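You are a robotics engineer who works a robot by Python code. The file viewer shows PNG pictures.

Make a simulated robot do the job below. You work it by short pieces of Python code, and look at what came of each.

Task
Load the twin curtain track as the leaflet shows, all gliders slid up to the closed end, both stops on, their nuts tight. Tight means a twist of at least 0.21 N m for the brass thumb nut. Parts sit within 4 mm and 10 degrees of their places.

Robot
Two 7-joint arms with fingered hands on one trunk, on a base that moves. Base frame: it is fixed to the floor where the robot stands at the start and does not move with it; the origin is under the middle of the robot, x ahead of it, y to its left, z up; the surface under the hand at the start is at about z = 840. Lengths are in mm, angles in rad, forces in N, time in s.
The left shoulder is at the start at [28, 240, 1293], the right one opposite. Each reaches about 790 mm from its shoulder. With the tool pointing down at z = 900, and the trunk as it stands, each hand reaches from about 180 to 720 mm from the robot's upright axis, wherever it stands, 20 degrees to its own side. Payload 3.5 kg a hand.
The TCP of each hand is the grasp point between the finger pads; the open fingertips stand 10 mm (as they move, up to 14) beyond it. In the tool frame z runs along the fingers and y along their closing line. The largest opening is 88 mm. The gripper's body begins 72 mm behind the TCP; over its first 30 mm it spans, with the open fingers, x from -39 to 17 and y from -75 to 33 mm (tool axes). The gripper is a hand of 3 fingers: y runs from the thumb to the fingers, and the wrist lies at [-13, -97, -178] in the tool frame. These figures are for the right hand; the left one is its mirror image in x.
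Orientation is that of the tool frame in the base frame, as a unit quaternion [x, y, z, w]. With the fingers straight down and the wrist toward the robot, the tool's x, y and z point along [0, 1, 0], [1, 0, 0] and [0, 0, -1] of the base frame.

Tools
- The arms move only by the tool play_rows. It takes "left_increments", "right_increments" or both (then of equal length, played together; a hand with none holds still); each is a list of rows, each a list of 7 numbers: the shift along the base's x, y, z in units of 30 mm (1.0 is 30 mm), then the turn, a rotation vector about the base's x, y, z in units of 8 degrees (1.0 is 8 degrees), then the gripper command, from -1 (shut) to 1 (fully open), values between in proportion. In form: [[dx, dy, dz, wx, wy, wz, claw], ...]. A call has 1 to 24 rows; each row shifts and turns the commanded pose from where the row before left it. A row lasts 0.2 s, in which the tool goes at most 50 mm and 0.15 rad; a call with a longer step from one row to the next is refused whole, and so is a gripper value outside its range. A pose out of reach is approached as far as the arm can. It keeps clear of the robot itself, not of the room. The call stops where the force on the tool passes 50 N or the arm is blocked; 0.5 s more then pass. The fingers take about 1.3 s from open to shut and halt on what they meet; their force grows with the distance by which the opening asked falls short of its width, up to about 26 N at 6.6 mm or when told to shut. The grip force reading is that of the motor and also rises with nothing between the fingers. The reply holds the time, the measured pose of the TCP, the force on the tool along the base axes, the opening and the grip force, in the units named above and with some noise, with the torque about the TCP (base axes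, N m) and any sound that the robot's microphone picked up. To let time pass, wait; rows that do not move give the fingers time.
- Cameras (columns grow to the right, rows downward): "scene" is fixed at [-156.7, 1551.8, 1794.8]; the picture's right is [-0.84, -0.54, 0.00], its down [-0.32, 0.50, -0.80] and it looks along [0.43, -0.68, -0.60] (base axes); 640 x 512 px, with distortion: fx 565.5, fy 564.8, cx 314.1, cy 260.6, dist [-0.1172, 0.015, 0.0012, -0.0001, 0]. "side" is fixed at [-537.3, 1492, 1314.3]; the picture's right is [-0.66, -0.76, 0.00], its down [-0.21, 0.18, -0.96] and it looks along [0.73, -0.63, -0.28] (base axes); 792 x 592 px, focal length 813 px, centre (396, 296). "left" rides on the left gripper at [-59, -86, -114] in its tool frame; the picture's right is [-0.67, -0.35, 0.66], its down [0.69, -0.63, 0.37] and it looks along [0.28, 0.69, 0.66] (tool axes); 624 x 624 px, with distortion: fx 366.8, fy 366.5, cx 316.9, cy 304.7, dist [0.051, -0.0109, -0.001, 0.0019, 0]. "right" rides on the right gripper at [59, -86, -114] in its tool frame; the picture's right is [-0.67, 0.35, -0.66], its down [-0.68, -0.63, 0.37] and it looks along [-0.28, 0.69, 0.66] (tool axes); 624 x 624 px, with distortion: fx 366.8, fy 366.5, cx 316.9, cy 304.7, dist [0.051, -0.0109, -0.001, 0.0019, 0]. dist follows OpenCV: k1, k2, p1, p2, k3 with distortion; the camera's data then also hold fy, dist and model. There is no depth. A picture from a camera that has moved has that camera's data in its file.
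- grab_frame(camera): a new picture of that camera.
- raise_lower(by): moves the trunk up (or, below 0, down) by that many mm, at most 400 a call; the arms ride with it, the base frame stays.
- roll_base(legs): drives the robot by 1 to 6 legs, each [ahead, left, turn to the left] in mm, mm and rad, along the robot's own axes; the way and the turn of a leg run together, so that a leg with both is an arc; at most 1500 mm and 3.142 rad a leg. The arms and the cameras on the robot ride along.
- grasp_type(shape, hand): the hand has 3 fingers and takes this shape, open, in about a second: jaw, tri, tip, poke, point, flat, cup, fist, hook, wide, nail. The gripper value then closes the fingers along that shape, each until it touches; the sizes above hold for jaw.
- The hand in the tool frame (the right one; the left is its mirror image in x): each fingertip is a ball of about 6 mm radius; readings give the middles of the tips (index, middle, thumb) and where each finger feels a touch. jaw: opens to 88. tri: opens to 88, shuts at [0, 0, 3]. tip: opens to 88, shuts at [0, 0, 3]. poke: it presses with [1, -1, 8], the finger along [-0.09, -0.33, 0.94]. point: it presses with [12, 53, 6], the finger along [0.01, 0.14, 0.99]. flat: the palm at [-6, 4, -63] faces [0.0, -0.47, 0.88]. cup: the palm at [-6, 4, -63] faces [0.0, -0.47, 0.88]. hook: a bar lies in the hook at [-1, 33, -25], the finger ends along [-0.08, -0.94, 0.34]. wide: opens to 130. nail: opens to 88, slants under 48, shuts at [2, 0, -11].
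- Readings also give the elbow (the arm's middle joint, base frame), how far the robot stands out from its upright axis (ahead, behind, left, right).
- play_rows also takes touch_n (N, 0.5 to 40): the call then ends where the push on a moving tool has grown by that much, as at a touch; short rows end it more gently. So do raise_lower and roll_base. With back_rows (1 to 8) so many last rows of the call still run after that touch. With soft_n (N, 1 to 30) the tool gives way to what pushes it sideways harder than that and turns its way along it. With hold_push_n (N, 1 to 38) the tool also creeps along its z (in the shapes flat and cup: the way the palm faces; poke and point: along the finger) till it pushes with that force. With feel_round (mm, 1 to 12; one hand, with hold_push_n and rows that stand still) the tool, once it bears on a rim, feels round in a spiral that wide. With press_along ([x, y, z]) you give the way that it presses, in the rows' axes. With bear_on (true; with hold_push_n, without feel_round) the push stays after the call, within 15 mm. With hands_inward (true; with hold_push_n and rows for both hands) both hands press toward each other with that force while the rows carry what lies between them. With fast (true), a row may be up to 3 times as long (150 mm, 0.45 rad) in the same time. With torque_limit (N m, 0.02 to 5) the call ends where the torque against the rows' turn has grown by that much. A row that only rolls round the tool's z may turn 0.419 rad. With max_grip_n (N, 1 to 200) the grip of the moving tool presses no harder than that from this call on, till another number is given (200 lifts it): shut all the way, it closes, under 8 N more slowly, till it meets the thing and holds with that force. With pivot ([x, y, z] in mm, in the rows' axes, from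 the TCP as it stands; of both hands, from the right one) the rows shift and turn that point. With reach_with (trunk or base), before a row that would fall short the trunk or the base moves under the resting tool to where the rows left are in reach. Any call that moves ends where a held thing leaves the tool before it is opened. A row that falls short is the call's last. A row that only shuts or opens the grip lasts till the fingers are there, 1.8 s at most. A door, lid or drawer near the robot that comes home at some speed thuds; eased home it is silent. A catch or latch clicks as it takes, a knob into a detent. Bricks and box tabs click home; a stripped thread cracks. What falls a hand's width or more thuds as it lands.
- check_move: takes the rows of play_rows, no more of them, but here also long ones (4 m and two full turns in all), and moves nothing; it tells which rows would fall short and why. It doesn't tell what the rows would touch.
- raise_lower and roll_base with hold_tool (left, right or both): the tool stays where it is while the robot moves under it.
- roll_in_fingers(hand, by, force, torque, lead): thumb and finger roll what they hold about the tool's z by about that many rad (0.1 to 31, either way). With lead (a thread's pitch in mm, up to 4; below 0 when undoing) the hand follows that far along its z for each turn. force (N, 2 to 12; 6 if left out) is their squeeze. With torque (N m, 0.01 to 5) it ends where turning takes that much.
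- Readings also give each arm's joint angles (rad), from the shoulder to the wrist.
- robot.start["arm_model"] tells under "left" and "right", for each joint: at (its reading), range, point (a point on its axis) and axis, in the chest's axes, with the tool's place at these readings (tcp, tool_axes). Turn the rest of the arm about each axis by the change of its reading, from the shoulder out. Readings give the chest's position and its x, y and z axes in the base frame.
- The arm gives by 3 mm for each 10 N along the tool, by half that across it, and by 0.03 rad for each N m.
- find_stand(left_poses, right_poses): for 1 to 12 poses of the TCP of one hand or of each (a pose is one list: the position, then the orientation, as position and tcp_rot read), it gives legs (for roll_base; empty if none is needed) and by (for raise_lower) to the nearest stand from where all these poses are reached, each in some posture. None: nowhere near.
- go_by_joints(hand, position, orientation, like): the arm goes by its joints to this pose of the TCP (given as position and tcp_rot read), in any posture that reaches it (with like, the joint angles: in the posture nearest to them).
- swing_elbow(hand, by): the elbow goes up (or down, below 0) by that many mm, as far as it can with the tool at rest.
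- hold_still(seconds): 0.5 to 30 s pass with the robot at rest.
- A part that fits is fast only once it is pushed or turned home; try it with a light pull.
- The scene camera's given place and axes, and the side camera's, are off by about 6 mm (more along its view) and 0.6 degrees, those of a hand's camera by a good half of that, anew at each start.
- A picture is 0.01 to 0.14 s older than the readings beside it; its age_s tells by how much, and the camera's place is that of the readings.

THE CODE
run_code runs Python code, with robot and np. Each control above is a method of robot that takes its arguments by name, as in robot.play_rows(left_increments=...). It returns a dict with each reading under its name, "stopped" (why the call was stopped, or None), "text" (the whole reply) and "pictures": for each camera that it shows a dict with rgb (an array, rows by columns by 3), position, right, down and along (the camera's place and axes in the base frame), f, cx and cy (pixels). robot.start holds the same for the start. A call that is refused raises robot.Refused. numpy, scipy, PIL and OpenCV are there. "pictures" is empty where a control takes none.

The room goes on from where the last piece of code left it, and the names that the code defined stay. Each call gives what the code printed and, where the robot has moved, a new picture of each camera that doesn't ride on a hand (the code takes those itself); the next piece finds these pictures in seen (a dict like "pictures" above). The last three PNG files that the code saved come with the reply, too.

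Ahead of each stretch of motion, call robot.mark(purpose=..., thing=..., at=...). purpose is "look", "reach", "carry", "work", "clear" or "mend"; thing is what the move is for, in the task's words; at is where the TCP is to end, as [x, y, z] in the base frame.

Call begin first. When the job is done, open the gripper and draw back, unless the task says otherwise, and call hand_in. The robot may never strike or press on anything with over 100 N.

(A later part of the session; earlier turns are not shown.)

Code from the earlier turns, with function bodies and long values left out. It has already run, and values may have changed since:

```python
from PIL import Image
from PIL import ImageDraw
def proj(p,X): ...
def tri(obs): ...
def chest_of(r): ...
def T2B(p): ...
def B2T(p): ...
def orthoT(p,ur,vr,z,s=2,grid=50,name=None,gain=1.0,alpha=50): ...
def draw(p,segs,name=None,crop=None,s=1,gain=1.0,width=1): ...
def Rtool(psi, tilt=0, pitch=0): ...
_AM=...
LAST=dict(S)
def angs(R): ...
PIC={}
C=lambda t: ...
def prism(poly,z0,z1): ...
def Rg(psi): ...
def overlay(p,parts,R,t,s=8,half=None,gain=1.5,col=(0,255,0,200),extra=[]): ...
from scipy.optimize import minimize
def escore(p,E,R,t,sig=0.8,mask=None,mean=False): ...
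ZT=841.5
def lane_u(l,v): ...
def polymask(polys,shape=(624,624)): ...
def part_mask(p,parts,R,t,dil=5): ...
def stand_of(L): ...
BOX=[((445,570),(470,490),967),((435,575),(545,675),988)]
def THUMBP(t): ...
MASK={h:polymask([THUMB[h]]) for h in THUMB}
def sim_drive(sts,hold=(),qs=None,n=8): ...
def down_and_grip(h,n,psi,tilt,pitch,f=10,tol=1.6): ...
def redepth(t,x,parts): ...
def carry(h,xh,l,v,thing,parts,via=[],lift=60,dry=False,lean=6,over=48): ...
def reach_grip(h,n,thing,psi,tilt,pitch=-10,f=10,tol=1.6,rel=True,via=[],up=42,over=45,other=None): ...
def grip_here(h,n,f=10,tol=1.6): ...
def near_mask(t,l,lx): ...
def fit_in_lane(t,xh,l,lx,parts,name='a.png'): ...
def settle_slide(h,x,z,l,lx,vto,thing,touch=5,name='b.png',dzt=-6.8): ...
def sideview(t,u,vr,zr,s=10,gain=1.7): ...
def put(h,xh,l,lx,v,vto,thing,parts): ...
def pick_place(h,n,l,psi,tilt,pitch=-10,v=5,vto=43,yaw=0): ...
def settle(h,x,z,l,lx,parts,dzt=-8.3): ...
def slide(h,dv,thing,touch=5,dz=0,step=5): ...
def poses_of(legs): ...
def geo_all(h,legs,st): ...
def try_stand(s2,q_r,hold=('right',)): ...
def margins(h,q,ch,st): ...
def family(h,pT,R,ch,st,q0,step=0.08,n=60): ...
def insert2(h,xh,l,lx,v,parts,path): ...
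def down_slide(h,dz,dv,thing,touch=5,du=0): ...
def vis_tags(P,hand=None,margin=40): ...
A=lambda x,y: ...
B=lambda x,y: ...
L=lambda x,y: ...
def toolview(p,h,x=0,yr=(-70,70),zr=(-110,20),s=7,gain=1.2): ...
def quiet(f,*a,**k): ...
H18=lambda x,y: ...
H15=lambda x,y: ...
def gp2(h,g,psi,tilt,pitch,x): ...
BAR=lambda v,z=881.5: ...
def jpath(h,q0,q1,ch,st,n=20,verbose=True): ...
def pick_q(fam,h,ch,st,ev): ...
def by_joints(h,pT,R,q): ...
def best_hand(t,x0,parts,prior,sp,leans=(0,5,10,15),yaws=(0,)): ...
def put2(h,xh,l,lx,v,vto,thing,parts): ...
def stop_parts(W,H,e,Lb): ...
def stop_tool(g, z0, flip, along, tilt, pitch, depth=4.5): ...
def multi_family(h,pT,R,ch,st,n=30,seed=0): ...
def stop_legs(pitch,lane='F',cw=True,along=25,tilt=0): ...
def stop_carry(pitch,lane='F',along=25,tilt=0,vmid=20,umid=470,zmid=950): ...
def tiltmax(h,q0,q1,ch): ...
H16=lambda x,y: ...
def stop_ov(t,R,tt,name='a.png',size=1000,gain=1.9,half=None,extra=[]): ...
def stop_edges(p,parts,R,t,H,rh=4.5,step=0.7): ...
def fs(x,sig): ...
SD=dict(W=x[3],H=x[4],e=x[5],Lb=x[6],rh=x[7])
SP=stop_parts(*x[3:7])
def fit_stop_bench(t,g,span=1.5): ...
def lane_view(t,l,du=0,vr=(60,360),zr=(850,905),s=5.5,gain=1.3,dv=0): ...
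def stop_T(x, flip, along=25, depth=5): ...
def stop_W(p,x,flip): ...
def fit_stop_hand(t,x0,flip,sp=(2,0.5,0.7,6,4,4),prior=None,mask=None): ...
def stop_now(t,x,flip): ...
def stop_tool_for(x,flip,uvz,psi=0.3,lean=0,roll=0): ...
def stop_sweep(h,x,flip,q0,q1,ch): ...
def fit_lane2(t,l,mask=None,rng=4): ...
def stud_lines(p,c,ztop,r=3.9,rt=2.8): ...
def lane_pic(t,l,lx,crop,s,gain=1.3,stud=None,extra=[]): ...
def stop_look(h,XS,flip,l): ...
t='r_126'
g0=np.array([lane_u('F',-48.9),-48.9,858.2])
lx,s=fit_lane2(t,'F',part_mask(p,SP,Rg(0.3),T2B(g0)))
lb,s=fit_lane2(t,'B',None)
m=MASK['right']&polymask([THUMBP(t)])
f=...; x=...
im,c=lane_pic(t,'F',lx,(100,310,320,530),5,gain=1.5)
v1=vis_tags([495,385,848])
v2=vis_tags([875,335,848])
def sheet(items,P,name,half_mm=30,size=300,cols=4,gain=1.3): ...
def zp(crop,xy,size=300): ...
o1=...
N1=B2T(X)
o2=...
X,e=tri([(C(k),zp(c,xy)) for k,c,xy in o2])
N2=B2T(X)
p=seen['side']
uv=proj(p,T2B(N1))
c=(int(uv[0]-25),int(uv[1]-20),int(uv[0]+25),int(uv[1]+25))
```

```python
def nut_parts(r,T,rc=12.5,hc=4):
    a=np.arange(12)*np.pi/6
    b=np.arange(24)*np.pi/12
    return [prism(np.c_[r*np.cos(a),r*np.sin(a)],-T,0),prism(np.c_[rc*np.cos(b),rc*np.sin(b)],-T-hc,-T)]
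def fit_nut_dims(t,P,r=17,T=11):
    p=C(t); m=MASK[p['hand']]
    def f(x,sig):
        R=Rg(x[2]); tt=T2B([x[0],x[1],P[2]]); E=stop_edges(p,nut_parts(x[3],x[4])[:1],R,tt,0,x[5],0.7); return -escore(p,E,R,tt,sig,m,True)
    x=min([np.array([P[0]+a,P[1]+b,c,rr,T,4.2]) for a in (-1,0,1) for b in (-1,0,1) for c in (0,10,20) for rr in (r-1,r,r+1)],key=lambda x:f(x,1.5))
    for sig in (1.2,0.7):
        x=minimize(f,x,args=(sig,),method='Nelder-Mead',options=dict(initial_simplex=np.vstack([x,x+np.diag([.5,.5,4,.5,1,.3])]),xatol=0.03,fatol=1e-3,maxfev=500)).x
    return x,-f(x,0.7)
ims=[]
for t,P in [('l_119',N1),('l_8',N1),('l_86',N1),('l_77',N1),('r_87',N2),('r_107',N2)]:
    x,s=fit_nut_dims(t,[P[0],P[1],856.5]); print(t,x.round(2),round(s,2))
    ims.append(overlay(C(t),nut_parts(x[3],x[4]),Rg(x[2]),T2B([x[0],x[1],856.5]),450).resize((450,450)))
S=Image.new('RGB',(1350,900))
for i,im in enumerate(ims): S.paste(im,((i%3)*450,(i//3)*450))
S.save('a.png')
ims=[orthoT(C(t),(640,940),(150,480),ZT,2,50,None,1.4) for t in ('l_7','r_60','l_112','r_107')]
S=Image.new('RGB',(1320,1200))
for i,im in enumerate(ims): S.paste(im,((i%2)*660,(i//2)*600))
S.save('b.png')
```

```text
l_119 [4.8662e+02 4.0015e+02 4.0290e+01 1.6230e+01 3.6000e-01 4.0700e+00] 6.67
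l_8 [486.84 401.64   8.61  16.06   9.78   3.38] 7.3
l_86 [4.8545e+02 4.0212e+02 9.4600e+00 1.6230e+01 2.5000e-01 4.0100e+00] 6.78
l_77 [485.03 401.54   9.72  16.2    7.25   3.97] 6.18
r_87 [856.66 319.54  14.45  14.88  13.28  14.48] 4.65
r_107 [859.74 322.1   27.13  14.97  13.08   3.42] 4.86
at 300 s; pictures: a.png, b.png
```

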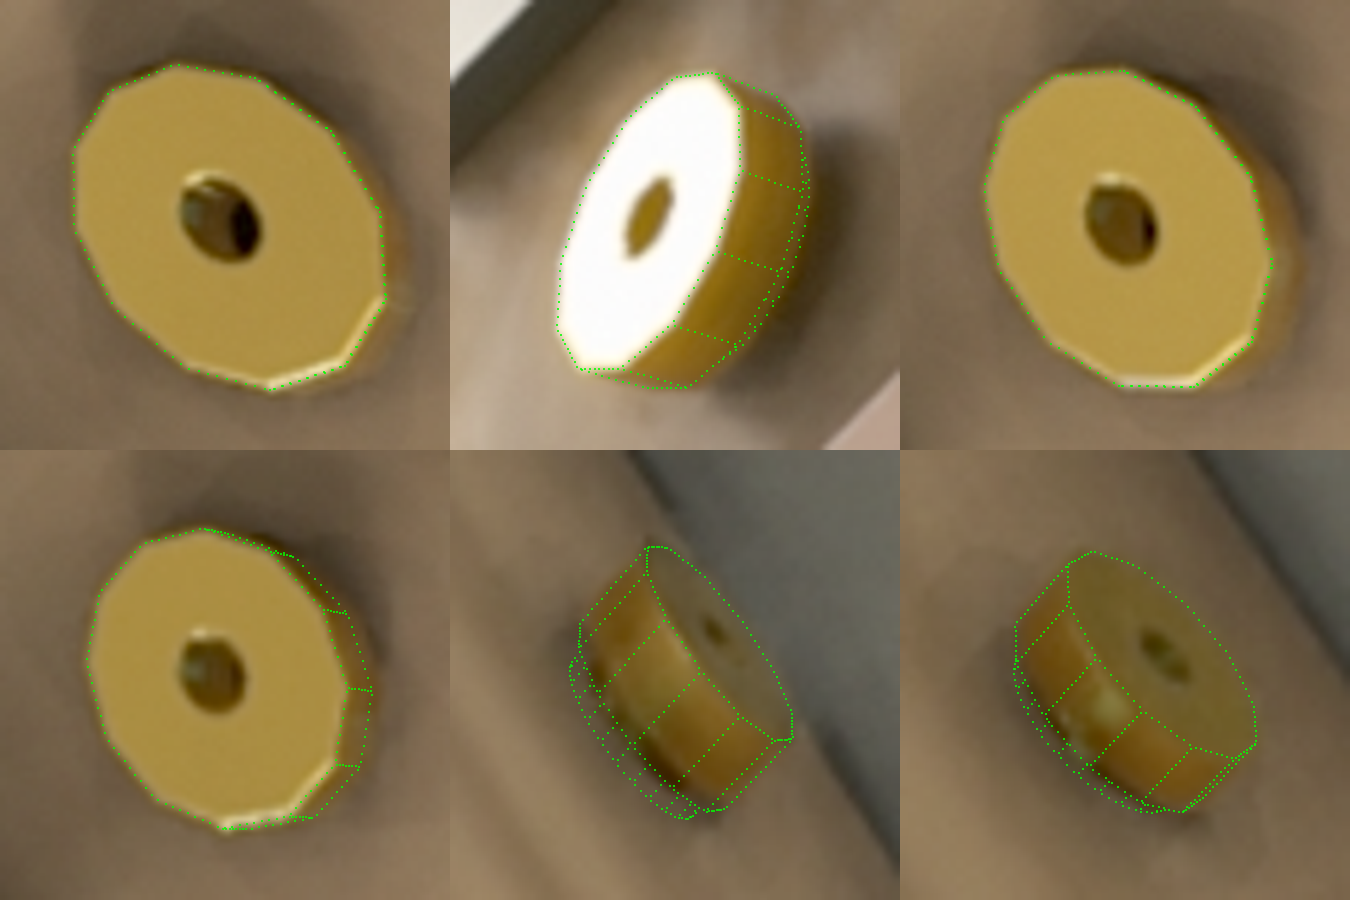

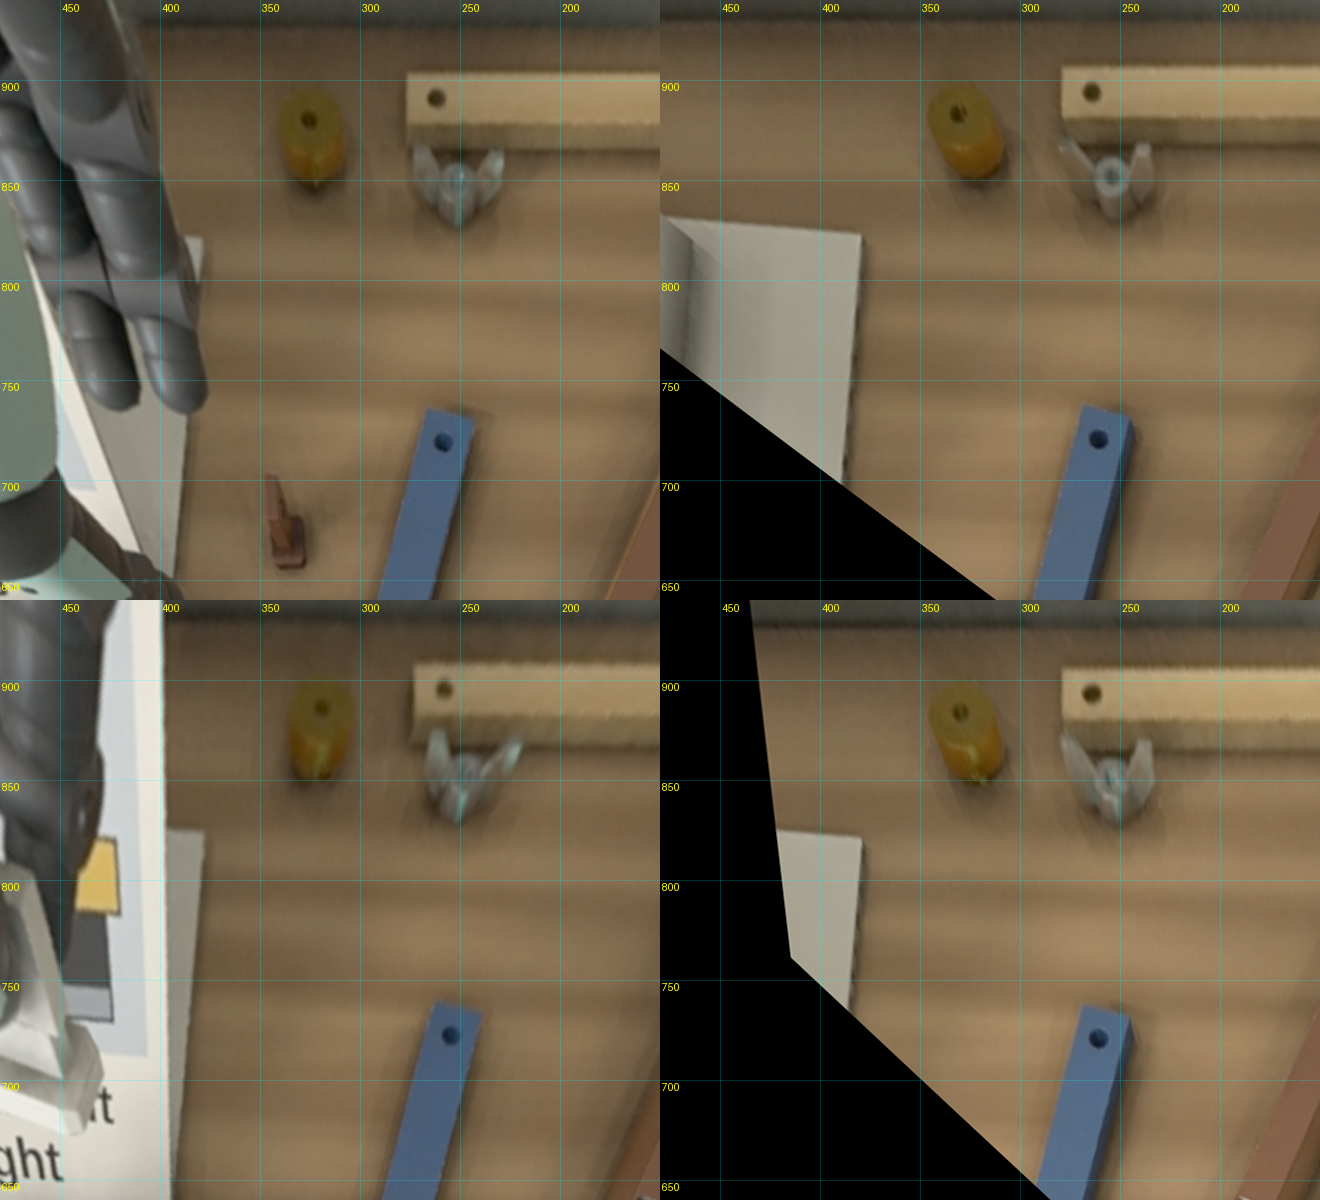

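```python
ND=dict(r=16.1,T=10,hc=5,rc=10,rh=4.0)
vs=sorted([x for x in vis_tags([600,950,855]) if x[3]],key=lambda x:x[1])[:10]; print(vs)
ims=[]
for t in ['l_63','l_99','l_97','r_103']:
    best=max([fit_stop_bench(t,g,2.0) for g in ([575,944,-77],[573,941,-77],[577,947,-77])],key=lambda r:r[1]); g,s=best; print(t,g.round(1),round(s,2))
    ims.append(stop_ov(t,Rg(g[2]),T2B([g[0],g[1],ZT]),None,size=600).resize((600,600)))
S=Image.new('RGB',(1200,1200))
for i,im in enumerate(ims): S.paste(im,((i%2)*600,(i//2)*600))
S.save('a.png')
ims=[orthoT(C(t),(480,760),(840,1060),z,2.5,20,None,1.4) for t,z in (('l_63',859),('l_63',881.5),('l_99',859),('l_99',881.5))]
S=Image.new('RGB',(1100,1400))
for i,im in enumerate(ims): S.paste(im,((i%2)*550,(i//2)*700))
S.save('b.png')
```

```text
[('r_69', 178, array([332., 537.]), True), ('r_70', 178, array([333., 546.]), True), ('r_68', 201, array([232., 555.]), True), ('l_65', 235, array([207., 468.]), True), ('l_66', 236, array([207., 465.]), True), ('l_64', 249, array([240., 466.]), True), ('l_63', 258, array([270., 477.]), True), ('r_71', 315, array([ 75., 365.]), True), ('l_18', 614, array([220., 428.]), True), ('l_59', 614, array([219., 429.]), True)]
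l_63 [574.6 943.8 -81.6] 4.59
l_99 [576.2 940.2 -74.3] 3.25
l_97 [575.4 949.5 -88.5] 4.73
r_103 [565.  942.5 -68.1] 3.36
at 300 s; pictures: a.png, b.png
```

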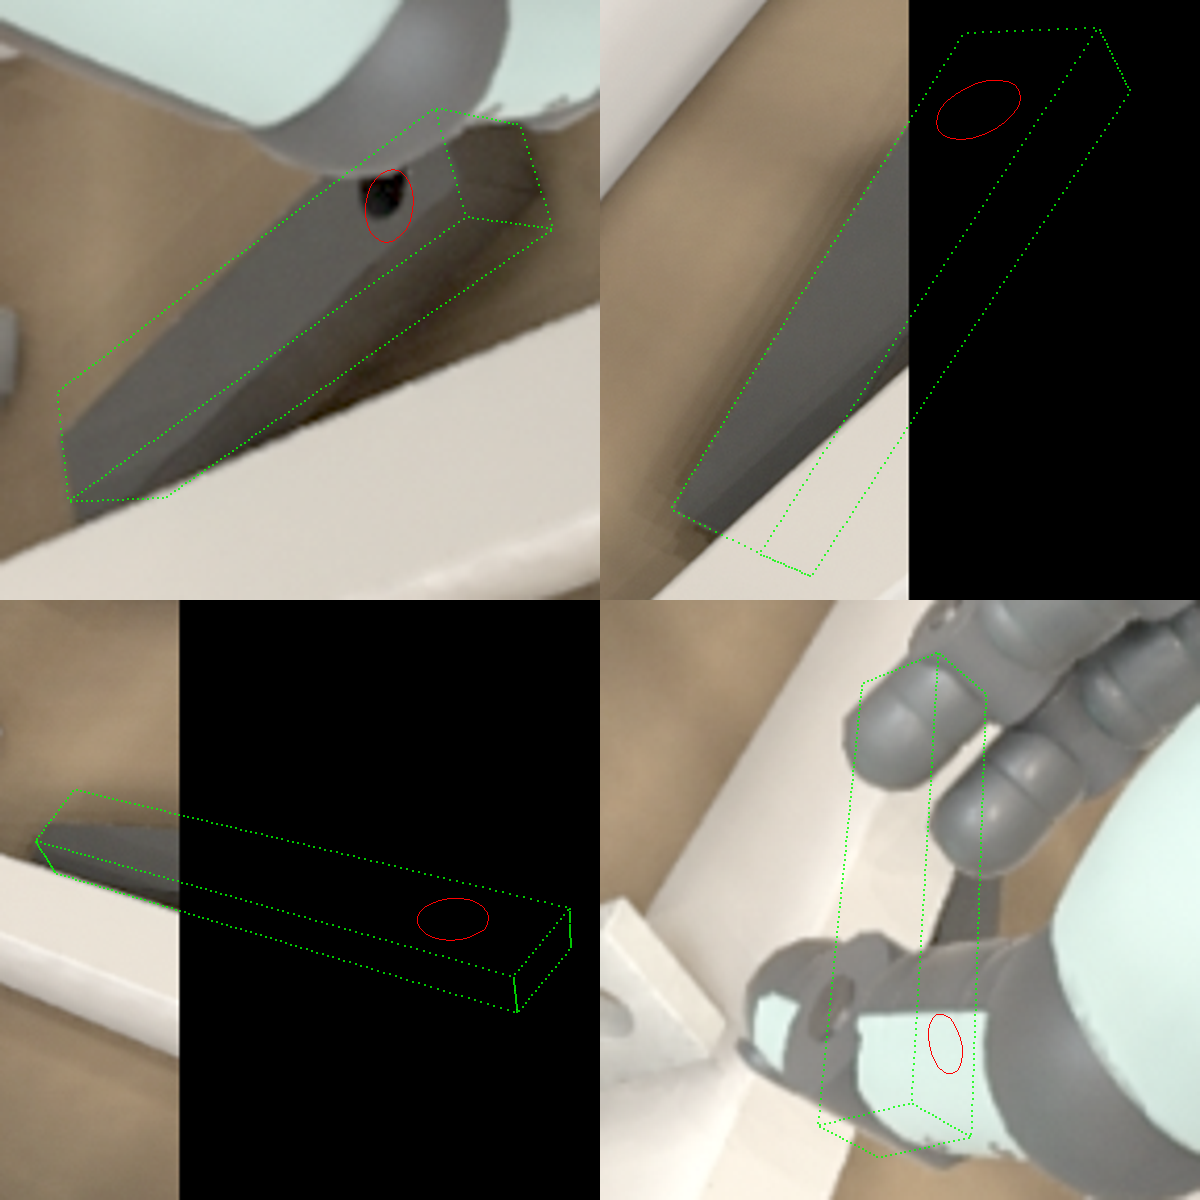

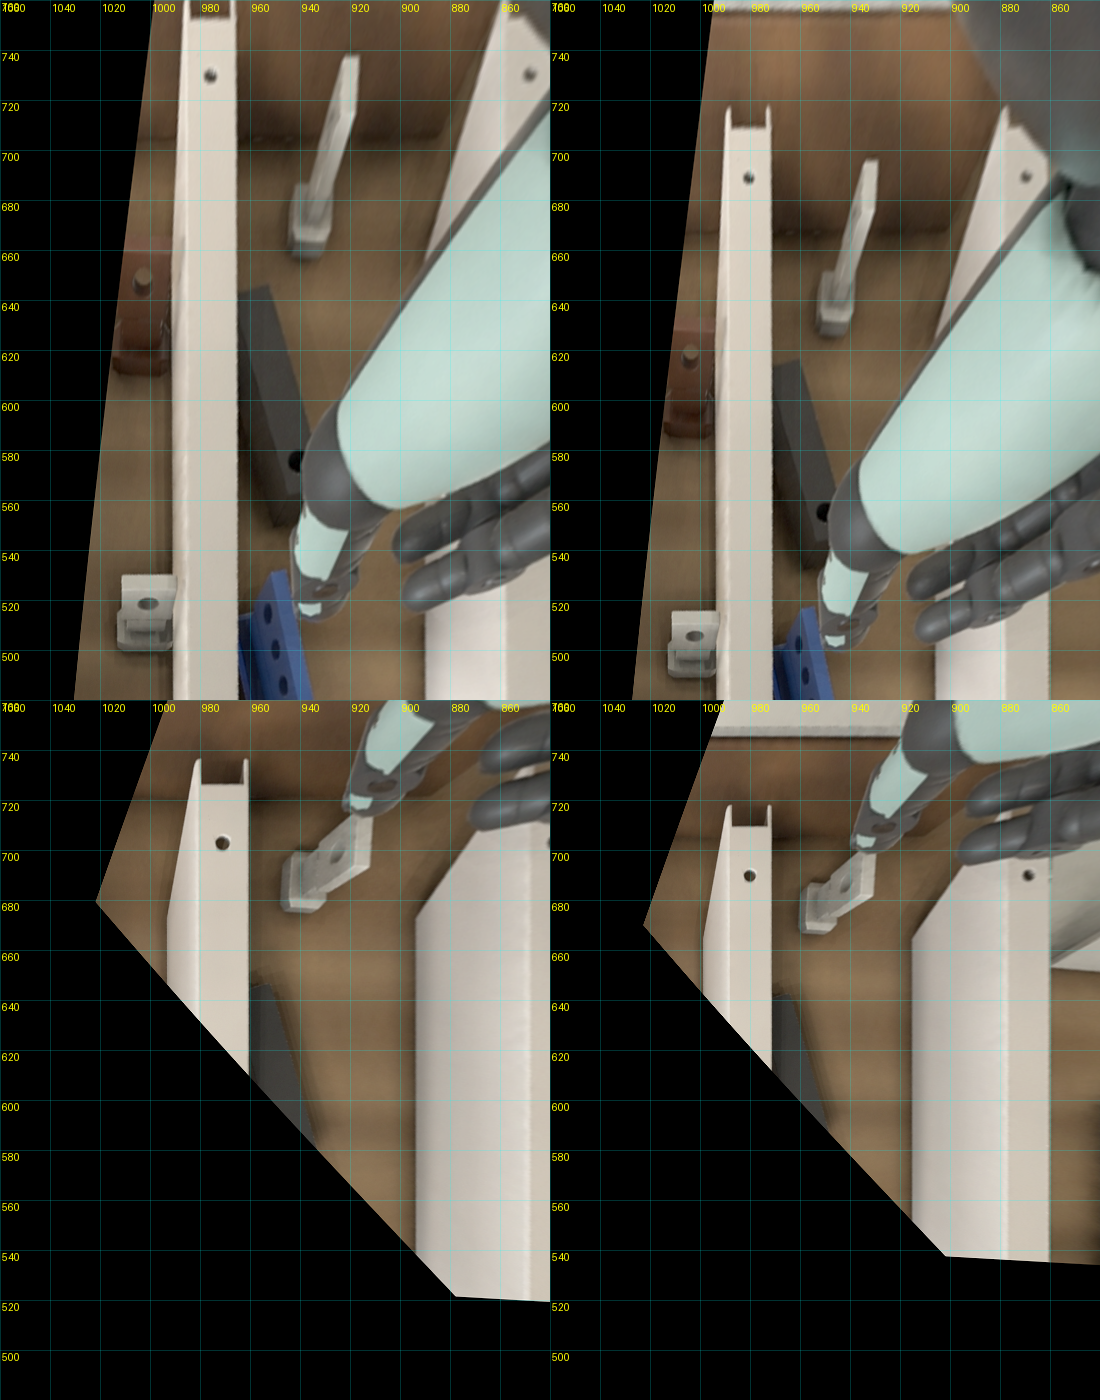

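```python
ims=[]
for t in ['r_69','r_68','l_64','l_63','l_99','l_65']:
    g,s=fit_stop_bench(t,[575.5,941,-74],1.0); print(t,g.round(1),round(s,2))
    ims.append(stop_ov(t,Rg(g[2]),T2B([g[0],g[1],ZT]),None,size=500).resize((500,500)))
S=Image.new('RGB',(1500,1000))
for i,im in enumerate(ims): S.paste(im,((i%3)*500,(i//3)*500))
S.save('a.png')
draw(C('r_126'),[],'b.png',(230,200,624,500),3,1.4)
```

```text
r_69 [575.3 944.6 -82.2] 2.98
r_68 [575.3 941.4 -74.1] 3.09
l_64 [574.1 942.4 -80.6] 3.45
l_63 [575.2 942.  -79.9] 4.57
l_99 [576.2 940.2 -74.3] 3.25
l_65 [573.2 943.2 -77.5] 3.07
at 300 s; pictures: a.png, b.png
```

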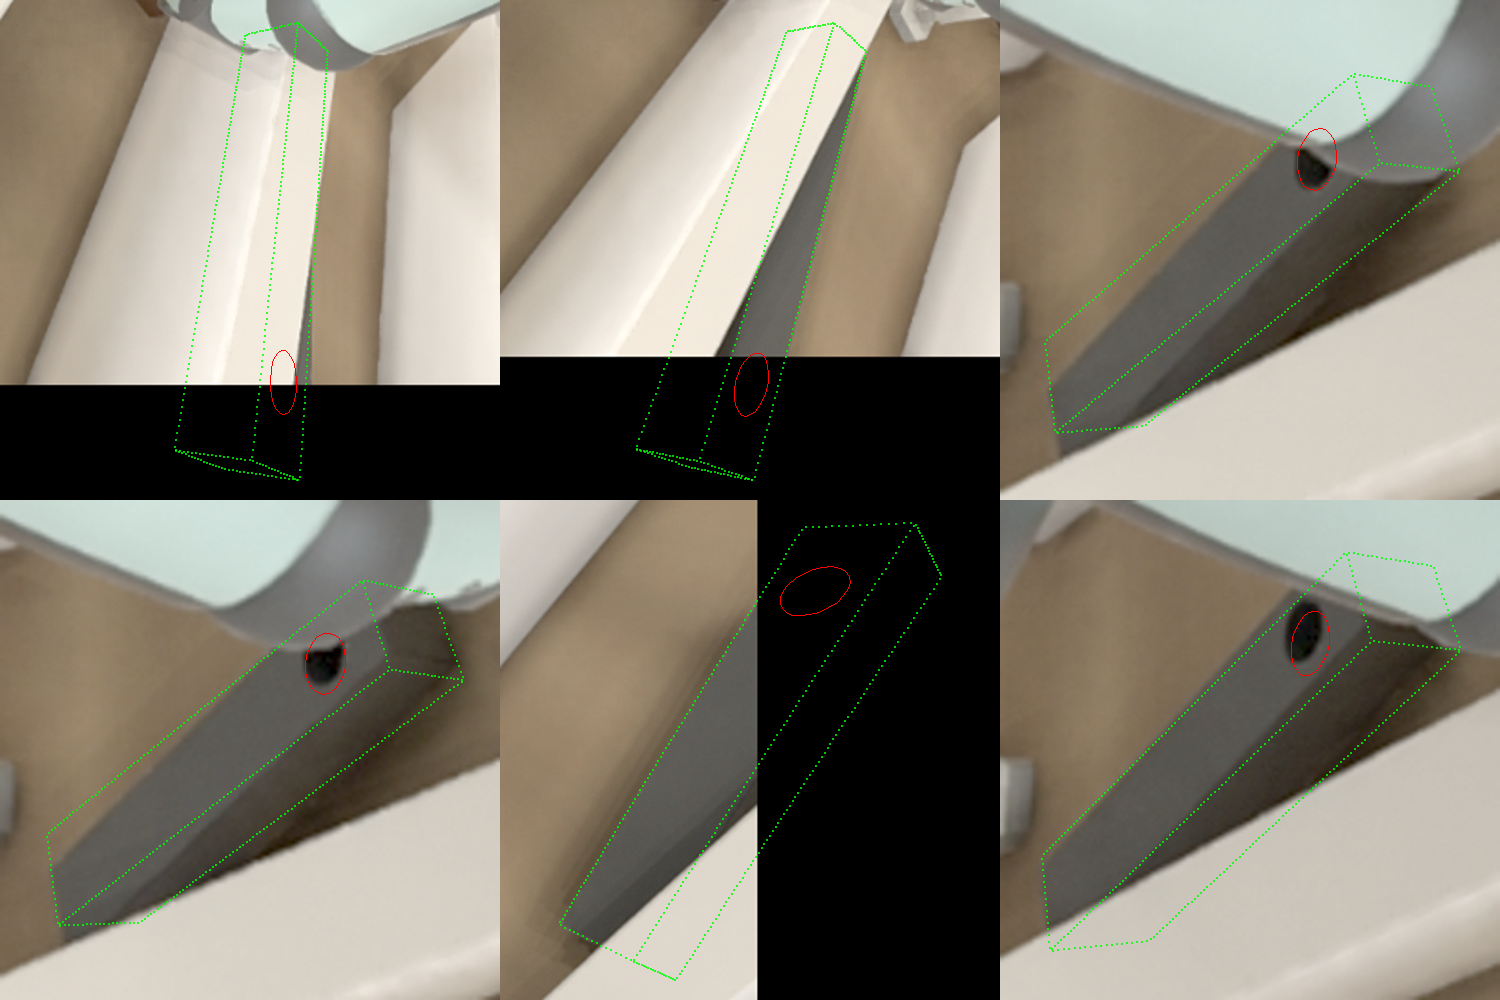

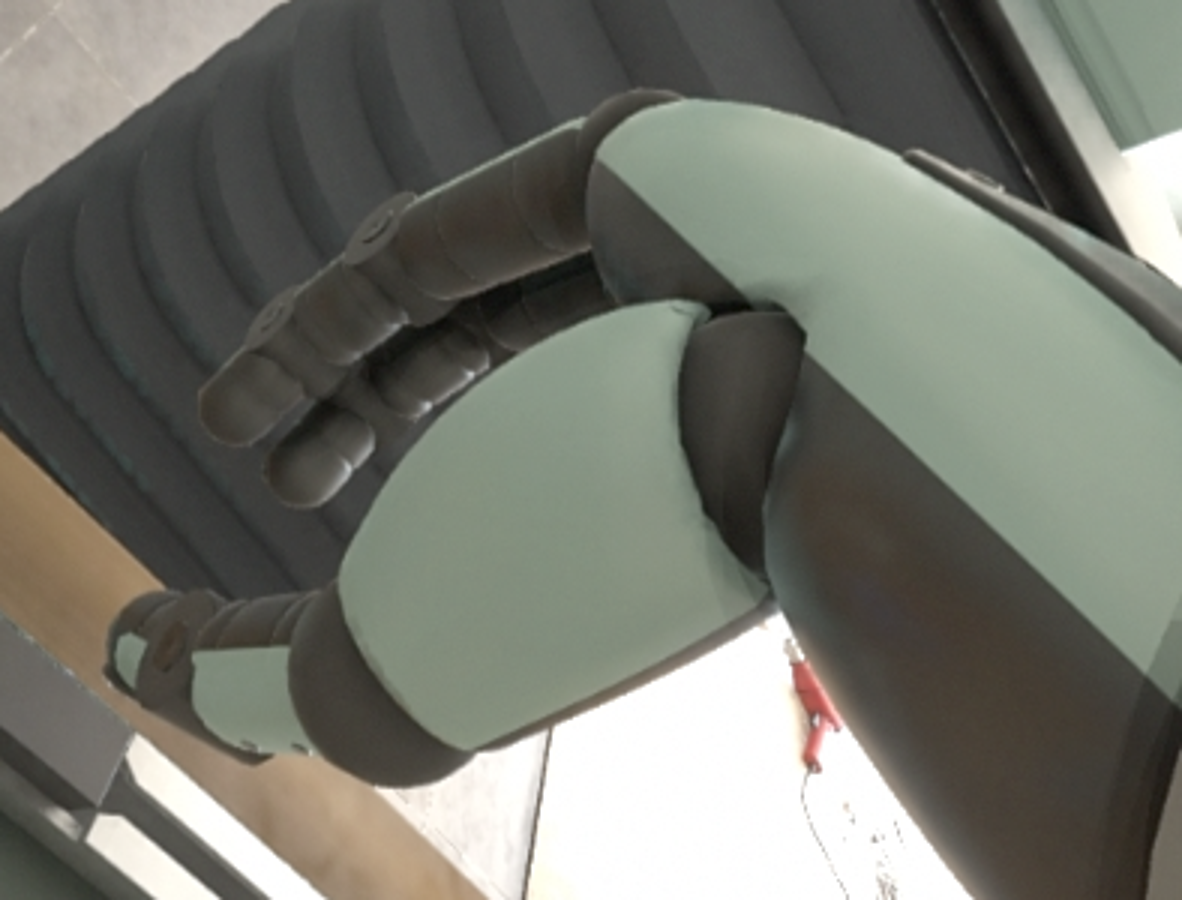

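```python
ws=[(round(float(-PIC[k]['tips'][2][1]),1),k) for k in PIC if 'tips' in PIC[k] and k[0]=='l']
ws.sort(); print(ws)
ws=[(round(float(-PIC[k]['tips'][2][1]),1),k) for k in PIC if 'tips' in PIC[k] and k[0]=='r']
ws.sort(); print(ws)
print([k for k in PIC if 'tips' not in PIC[k]])
```

```text
[(6.0, 'l_115'), (6.3, 'l_113'), (6.4, 'l_101'), (6.4, 'l_102'), (6.4, 'l_117'), (6.4, 'l_77'), (6.6, 'l_78'), (6.6, 'l_80'), (6.6, 'l_81'), (6.8, 'l_112'), (6.9, 'l_13'), (6.9, 'l_14'), (6.9, 'l_15'), (6.9, 'l_16'), (6.9, 'l_8'), (7.6, 'l_66'), (7.6, 'l_67'), (7.7, 'l_116'), (7.8, 'l_12'), (9.7, 'l_64'), (12.4, 'l_65'), (14.8, 'l_63'), (16.2, 'l_100'), (16.2, 'l_99'), (17.1, 'l_86'), (17.1, 'l_88'), (17.1, 'l_96'), (17.1, 'l_97'), (17.7, 'l_18'), (17.7, 'l_59'), (17.7, 'l_61'), (18.0, 'l_119'), (20.0, 'l_10'), (20.0, 'l_11'), (23.6, 'l2'), (23.6, 'l_7'), (50.2, 'l1')]
[(4.8, 'r_6'), (4.8, 'r_72'), (4.8, 'r_91'), (5.0, 'r_2'), (5.1, 'r_71'), (5.1, 'r_94'), (5.2, 'r_22'), (5.2, 'r_23'), (5.2, 'r_3'), (5.2, 'r_4'), (5.2, 'r_5'), (5.7, 'r_30'), (5.7, 'r_31'), (5.7, 'r_75'), (5.9, 'r_92'), (5.9, 'r_93'), (6.0, 'r_24'), (6.0, 'r_28'), (6.1, 'r5'), (6.1, 'r_1'), (6.2, 'r_73'), (6.2, 'r_74'), (6.3, 'r_70'), (6.4, 'r_29'), (6.8, 'r_106'), (6.8, 'r_21'), (7.1, 'r_107'), (7.2, 'r_32'), (7.2, 'r_48'), (7.2, 'r_87'), (7.3, 'r_108'), (7.3, 'r_109'), (7.3, 'r_110'), (7.5, 'r_27'), (7.6, 'r_26'), (7.6, 'r_56'), (7.6, 'r_57'), (7.6, 'r_58'), (7.6, 'r_82'), (7.6, 'r_83'), (7.6, 'r_84'), (7.6, 'r_85'), (7.7, 'r_105'), (7.7, 'r_44'), (7.8, 'r_40'), (7.8, 'r_41'), (7.8, 'r_42'), (8.1, 'r_35'), (8.1, 'r_36'), (8.1, 'r_37'), (8.3, 'r_55'), (8.4, 'r_39'), (8.5, 'r_34'), (8.9, 'r_46'), (8.9, 'r_47'), (9.3, 'r_45'), (9.8, 'r_53'), (10.0, 'r_50'), (10.0, 'r_51'), (10.0, 'r_52'), (12.2, 'r_125'), (13.2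, 'r_118'), (13.2, 'r_120'), (13.2, 'r_121'), (13.2, 'r_122'), (13.2, 'r_123'), (13.2, 'r_124'), (15.5, 'r_103'), (15.5, 'r_104'), (15.6, 'r_68'), (15.6, 'r_69'), (16.8, 'r_89'), (16.8, 'r_90'), (17.7, 'r_95'), (17.7, 'r_98'), (18.1, 'r_76'), (18.1, 'r_79'), (18.2, 'r_60'), (18.2, 'r_62'), (18.6, 'r_17'), (18.6, 'r_19'), (18.6, 'r_20'), (18.6, 'r_33'), (18.6, 'r_9'), (18.7, 'r3'), (18.8, 'r_43'), (18.9, 'r_111'), (18.9, 'r_114'), (19.2, 'r_25'), (19.6, 'r_49'), (19.9, 'r_54'), (20.1, 'r4'), (20.1, 'r_126'), (20.1, 'r_38'), (22.5, 'r2'), (50.0, 'r1')]
['l0', 'r0']
at 300 s; pictures: none, as the robot has not moved
```

```python
S=Image.new('RGB',(1400,1400))
for i,t in enumerate(['l_115','l_119','l_7','l1']):
    p=C(t); W=lambda X:p['tcp']+np.array(X,float)@p['R'].T
    segs=[]
    for y in range(-70,1,10): segs.append((W([[0,y,z] for z in np.linspace(-60,10,15)]),(255,255,0,110)))
    for z in range(-60,11,10): segs.append((W([[0,y,z] for y in np.linspace(-70,0,15)]),(0,255,255,110)))
    segs+=[(W(q),'red') for q in p['tips']]
    im=draw(p,segs,None,(180,310,420,550),700/240,1.2); S.paste(im,((i%2)*700,(i//2)*700))
S.save('a.png')
```

```text
at 300 s; pictures: a.png
```

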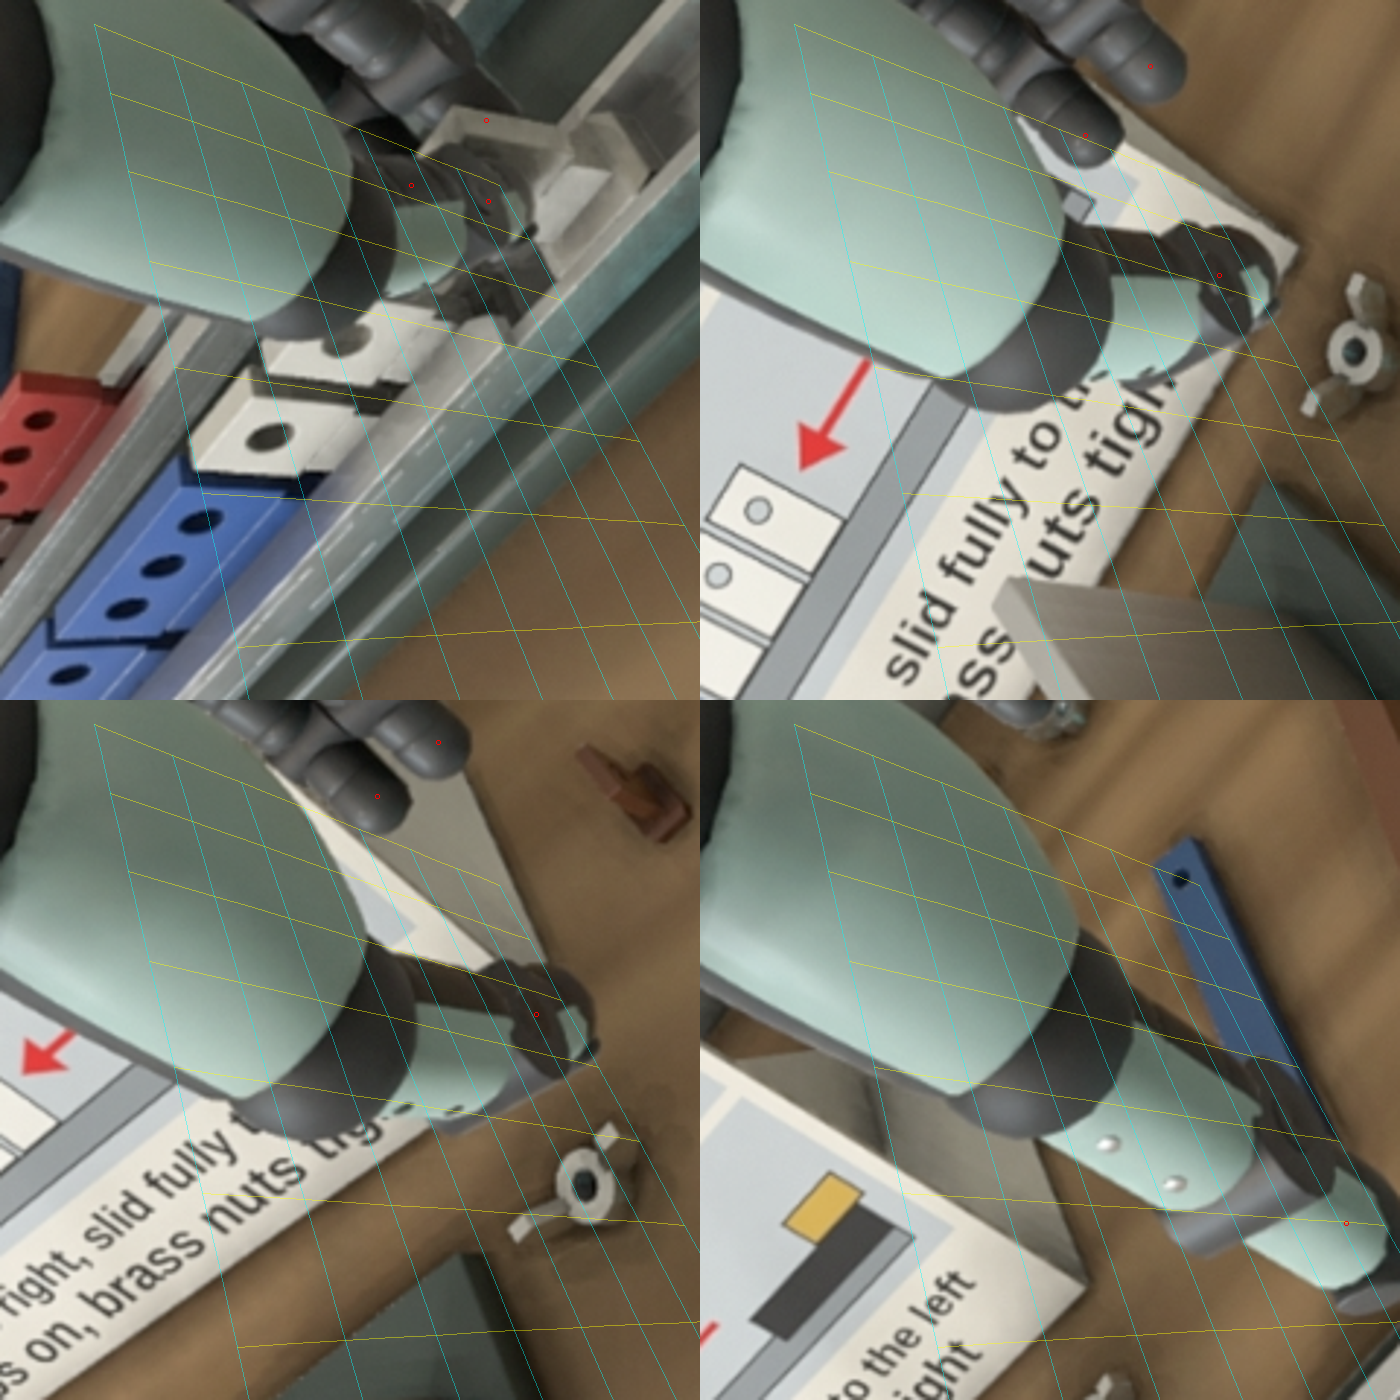

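```python
for t in ['r_111','l_112','l_113','r_114','l_115','l_116','l_117','l_119','l_99','l_100','l_63','l_97','r_98']:
    p=PIC[t]; print(t,B2T(p['tcp']).round(),np.round(angs(p['R']),1))
print(BOX)
```

```text
r_111 [ 494. -277.  916.] [-56.9   0.1  -2.9]
l_112 [ 532.  408. 1044.] [-21.5  10.2  -6. ]
l_113 [462.   5. 900.] [ 1.  10.2  3.6]
r_114 [ 494. -290.  857.] [-56.8  -0.1  -3.3]
l_115 [462.   6. 888.] [-0.3 10.2 -5.7]
l_116 [465.  95. 885.] [-0.4 11.9 -0.9]
l_117 [462. 103. 885.] [-0.5 12.  -0.9]
l_119 [ 509.  379. 1034.] [-25.3   0.1  -5.5]
l_99 [692. 930. 906.] [-92.5  10.   -6. ]
l_100 [693. 929. 871.] [-92.4   9.9  -6. ]
l_63 [494. 942. 915.] [-76.6  -0.2   0.2]
l_97 [ 608. 1092. 1036.] [-14.8   0.1  -5.5]
r_98 [ 580.  763. 1031.] [ -8.7  -4.8 -10. ]
[((445, 570), (470, 490), 967), ((435, 575), (545, 675), 988)]
at 300 s; pictures: none, as the robot has not moved
```

```python
ch=chest_of(LAST); st=stand_of(LAST); q0=np.array(LAST['right_joint angles']); print(st)
for pT,psi in [((500,20,1035),0),((520,-20,1040),-5)]:
    fam=family('right',np.array(pT,float),Rtool(psi),ch,st,np.array([0.5,0.15,-0.6,1.95,0.55,-2.05,1.35]))
    print(pT,len(fam))
    for q in fam[::3]:
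        w,pts=margins('right',q,ch,st); W,ps=jpath('right',q0,q,ch,st,verbose=False)
        print('  ',q.round(2),pts[3].round(),{k:int(v) for k,v in W.items() if v<120},'zmin',ps[:,2].min().round(),'dev',ps.min(0).round(),ps.max(0).round())
print(_AM['right'][5].round(2).tolist())
```

```text
(np.float64(74.46802643243494), np.float64(140.62963073000716), -0.10299999999999998, 1.900000000000091)
(500, 20, 1035) 66
   [ 0.32 -0.4  -0.13  2.04  0.3  -2.08  0.64] [ 178.   15. 1035.] {'wall': 107, 'col': -52} zmin 930.0 dev [445. -26. 930.] [ 512.  177. 1053.]
   [ 0.34 -0.29 -0.19  2.04  0.42 -2.14  0.79] [ 185.  -14. 1027.] {'wall': 107, 'col': -60} zmin 930.0 dev [444. -26. 930.] [ 506.  154. 1042.]
   [ 0.37 -0.18 -0.26  2.04  0.54 -2.2   0.94] [ 195.  -45. 1022.] {'wall': 107, 'col': -34} zmin 930.0 dev [444. -26. 930.] [ 501.  130. 1036.]
   [ 0.4  -0.06 -0.32  2.04  0.66 -2.24  1.09] [ 205.  -77. 1022.] {'wall': 107, 'col': -1} zmin 931.0 dev [444. -26. 931.] [ 500.  107. 1035.]
   [ 0.44  0.06 -0.39  2.05  0.77 -2.26  1.24] [ 218. -111. 1028.] {'wall': 107, 'col': 31} zmin 932.0 dev [444. -26. 932.] [ 500.   83. 1035.]
   [ 0.5   0.18 -0.48  2.05  0.88 -2.26  1.38] [ 232. -144. 1039.] {'wall': 107, 'col': 65} zmin 934.0 dev [444. -26. 934.] [ 500.   61. 1035.]
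   [ 0.57  0.31 -0.57  2.06  0.98 -2.22  1.51] [ 248. -178. 1057.] {'wall': 107, 'col': 98} zmin 937.0 dev [445. -26. 937.] [ 500.   41. 1035.]
   [ 0.65  0.43 -0.67  2.06  1.05 -2.16  1.63] [ 265. -208. 1082.] {'wall': 100} zmin 940.0 dev [447. -26. 940.] [ 500.   26. 1035.]
   [ 0.75  0.54 -0.79  2.07  1.11 -2.08  1.74] [ 281. -233. 1113.] {'wall': 75} zmin 944.0 dev [449. -32. 944.] [ 500.   20. 1035.]
   [ 0.86  0.64 -0.92  2.07  1.15 -1.98  1.82] [ 297. -251. 1148.] {'wall': 56} zmin 947.0 dev [452. -42. 947.] [ 500.   20. 1035.]
   [ 0.98  0.72 -1.06  2.07  1.17 -1.87  1.9 ] [ 310. -263. 1184.] {'wall': 44} zmin 950.0 dev [456. -53. 950.] [ 500.   20. 1035.]
   [ 1.11  0.78 -1.21  2.08  1.18 -1.76  1.96] [ 322. -268. 1220.] {'wall': 39} zmin 951.0 dev [460. -61. 951.] [ 500.   20. 1035.]
   [ 1.24  0.81 -1.36  2.08  1.18 -1.65  2.02] [ 333. -268. 1255.] {'wall': 40} zmin 952.0 dev [460. -68. 952.] [ 500.   20. 1035.]
   [ 1.38  0.83 -1.51  2.08  1.17 -1.54  2.08] [ 341. -262. 1290.] {'wall': 45} zmin 952.0 dev [460. -72. 952.] [ 500.   20. 1035.]
   [ 1.51  0.83 -1.66  2.08  1.16 -1.43  2.14] [ 348. -252. 1323.] {'wall': 55} zmin 952.0 dev [460. -74. 952.] [ 500.   20. 1035.]
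   [ 1.64  0.81 -1.81  2.08  1.14 -1.32  2.2 ] [ 352. -237. 1355.] {'wall': 70} zmin 952.0 dev [460. -74. 952.] [ 501.   20. 1035.]
   [ 1.77  0.77 -1.96  2.08  1.11 -1.2   2.27] [ 356. -218. 1385.] {'wall': 90} zmin 952.0 dev [460. -72. 952.] [ 504.   20. 1035.]
   [ 1.89  0.71 -2.1   2.07  1.07 -1.09  2.35] [ 357. -194. 1413.] {'wall': 107} zmin 952.0 dev [460. -67. 952.] [ 508.   20. 1035.]
   [ 2.    0.64 -2.22  2.07  1.03 -0.97  2.44] [ 356. -166. 1437.] {'wall': 107} zmin 952.0 dev [460. -61. 952.] [ 513.   20. 1035.]
   [ 2.1   0.55 -2.34  2.07  0.97 -0.86  2.55] [ 352. -135. 1457.] {'wall': 107} zmin 952.0 dev [460. -53. 952.] [ 517.   20. 1035.]
   [ 2.18  0.46 -2.44  2.06  0.89 -0.76  2.67] [ 347. -103. 1472.] {'wall': 107} zmin 952.0 dev [460. -46. 952.] [ 522.   20. 1035.]
   [ 2.25  0.37 -2.52  2.06  0.79 -0.67  2.82] [ 341.  -73. 1482.] {'wall': 107} zmin 952.0 dev [460. -40. 952.] [ 527.   22. 1035.]
(520, -20, 1040) 66
   [ 0.4  -0.4   0.02  2.01  0.27 -2.07  0.6 ] [ 198.   11. 1042.] {'wall': 107, 'col': -44} zmin 941.0 dev [456. -26. 941.] [ 542.  168. 1073.]
   [ 0.4  -0.29 -0.05  2.01  0.39 -2.13  0.75] [ 203.  -18. 1033.] {'wall': 107, 'col': -53} zmin 939.0 dev [455. -26. 939.] [ 533.  144. 1057.]
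   [ 0.41 -0.18 -0.13  2.01  0.52 -2.19  0.89] [ 208.  -49. 1028.] {'wall': 107, 'col': -25} zmin 939.0 dev [454. -26. 939.] [ 526.  120. 1046.]
   [ 0.43 -0.06 -0.2   2.01  0.64 -2.23  1.04] [ 215.  -81. 1027.] {'wall': 107, 'col': 5} zmin 939.0 dev [453. -26. 939.] [ 521.   97. 1040.]
   [ 0.46  0.06 -0.28  2.01  0.76 -2.25  1.19] [ 224. -115. 1031.] {'wall': 107, 'col': 36} zmin 939.0 dev [452. -26. 939.] [ 520.   72. 1040.]
   [ 0.5   0.19 -0.36  2.01  0.87 -2.25  1.33] [ 234. -149. 1041.] {'wall': 107, 'col': 70} zmin 940.0 dev [452. -26. 940.] [ 520.   48. 1040.]
   [ 0.55  0.32 -0.46  2.02  0.97 -2.22  1.46] [ 245. -184. 1057.] {'wall': 107, 'col': 102} zmin 941.0 dev [452. -26. 941.] [ 520.   24. 1040.]
   [ 0.62  0.45 -0.56  2.02  1.05 -2.16  1.58] [ 258. -216. 1081.] {'wall': 91} zmin 943.0 dev [453. -26. 943.] [ 520.    3. 1040.]
   [ 0.71  0.57 -0.68  2.03  1.11 -2.08  1.68] [ 271. -244. 1110.] {'wall': 64} zmin 946.0 dev [455. -33. 946.] [ 520.  -13. 1040.]
   [ 0.81  0.68 -0.82  2.03  1.15 -1.98  1.77] [ 284. -265. 1144.] {'wall': 43} zmin 948.0 dev [457. -46. 948.] [ 520.  -20. 1040.]
   [ 0.92  0.77 -0.96  2.04  1.18 -1.88  1.84] [ 295. -279. 1178.] {'wall': 29} zmin 950.0 dev [459. -59. 950.] [ 520.  -20. 1040.]
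   [ 1.04  0.83 -1.11  2.04  1.19 -1.77  1.9 ] [ 306. -287. 1214.] {'wall': 21} zmin 951.0 dev [460. -70. 951.] [ 520.  -20. 1040.]
   [ 1.17  0.88 -1.26  2.04  1.19 -1.66  1.96] [ 315. -289. 1248.] {'wall': 18} zmin 952.0 dev [460. -79. 952.] [ 520.  -20. 1040.]
   [ 1.3   0.91 -1.42  2.05  1.19 -1.55  2.01] [ 323. -286. 1281.] {'wall': 21} zmin 952.0 dev [460. -85. 952.] [ 520.  -20. 1040.]
   [ 1.43  0.92 -1.58  2.05  1.18 -1.45  2.07] [ 330. -279. 1313.] {'wall': 28} zmin 952.0 dev [460. -89. 952.] [ 520.  -20. 1040.]
   [ 1.57  0.91 -1.74  2.05  1.17 -1.34  2.12] [ 336. -268. 1343.] {'wall': 40} zmin 952.0 dev [460. -91. 952.] [ 520.  -20. 1040.]
   [ 1.69  0.88 -1.89  2.04  1.14 -1.23  2.18] [ 341. -252. 1373.] {'wall': 56} zmin 952.0 dev [460. -91. 952.] [ 520.  -20. 1040.]
   [ 1.82  0.83 -2.04  2.04  1.12 -1.12  2.25] [ 344. -232. 1400.] {'wall': 76} zmin 952.0 dev [460. -88. 952.] [ 521.  -20. 1040.]
   [ 1.93  0.77 -2.18  2.04  1.08 -1.    2.33] [ 346. -207. 1426.] {'wall': 100} zmin 952.0 dev [460. -83. 952.] [ 524.  -20. 1040.]
   [ 2.03  0.69 -2.31  2.03  1.03 -0.89  2.42] [ 347. -179. 1447.] {'wall': 107} zmin 952.0 dev [460. -76. 952.] [ 528.  -20. 1040.]
   [ 2.12  0.6  -2.42  2.03  0.96 -0.78  2.53] [ 346. -149. 1465.] {'wall': 107} zmin 952.0 dev [460. -67. 952.] [ 532.  -20. 1040.]
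   [ 2.19  0.51 -2.52  2.02  0.88 -0.68  2.66] [ 343. -118. 1478.] {'wall': 107} zmin 952.0 dev [460. -59. 952.] [ 537.  -20. 1040.]
[[-1.15, 2.97], [-0.4, 2.57], [-2.57, 2.57], [0.03, 2.51], [-2.86, 2.86], [-2.86, 2.86], [-3.0, 3.0]]
at 300 s; pictures: none, as the robot has not moved
```

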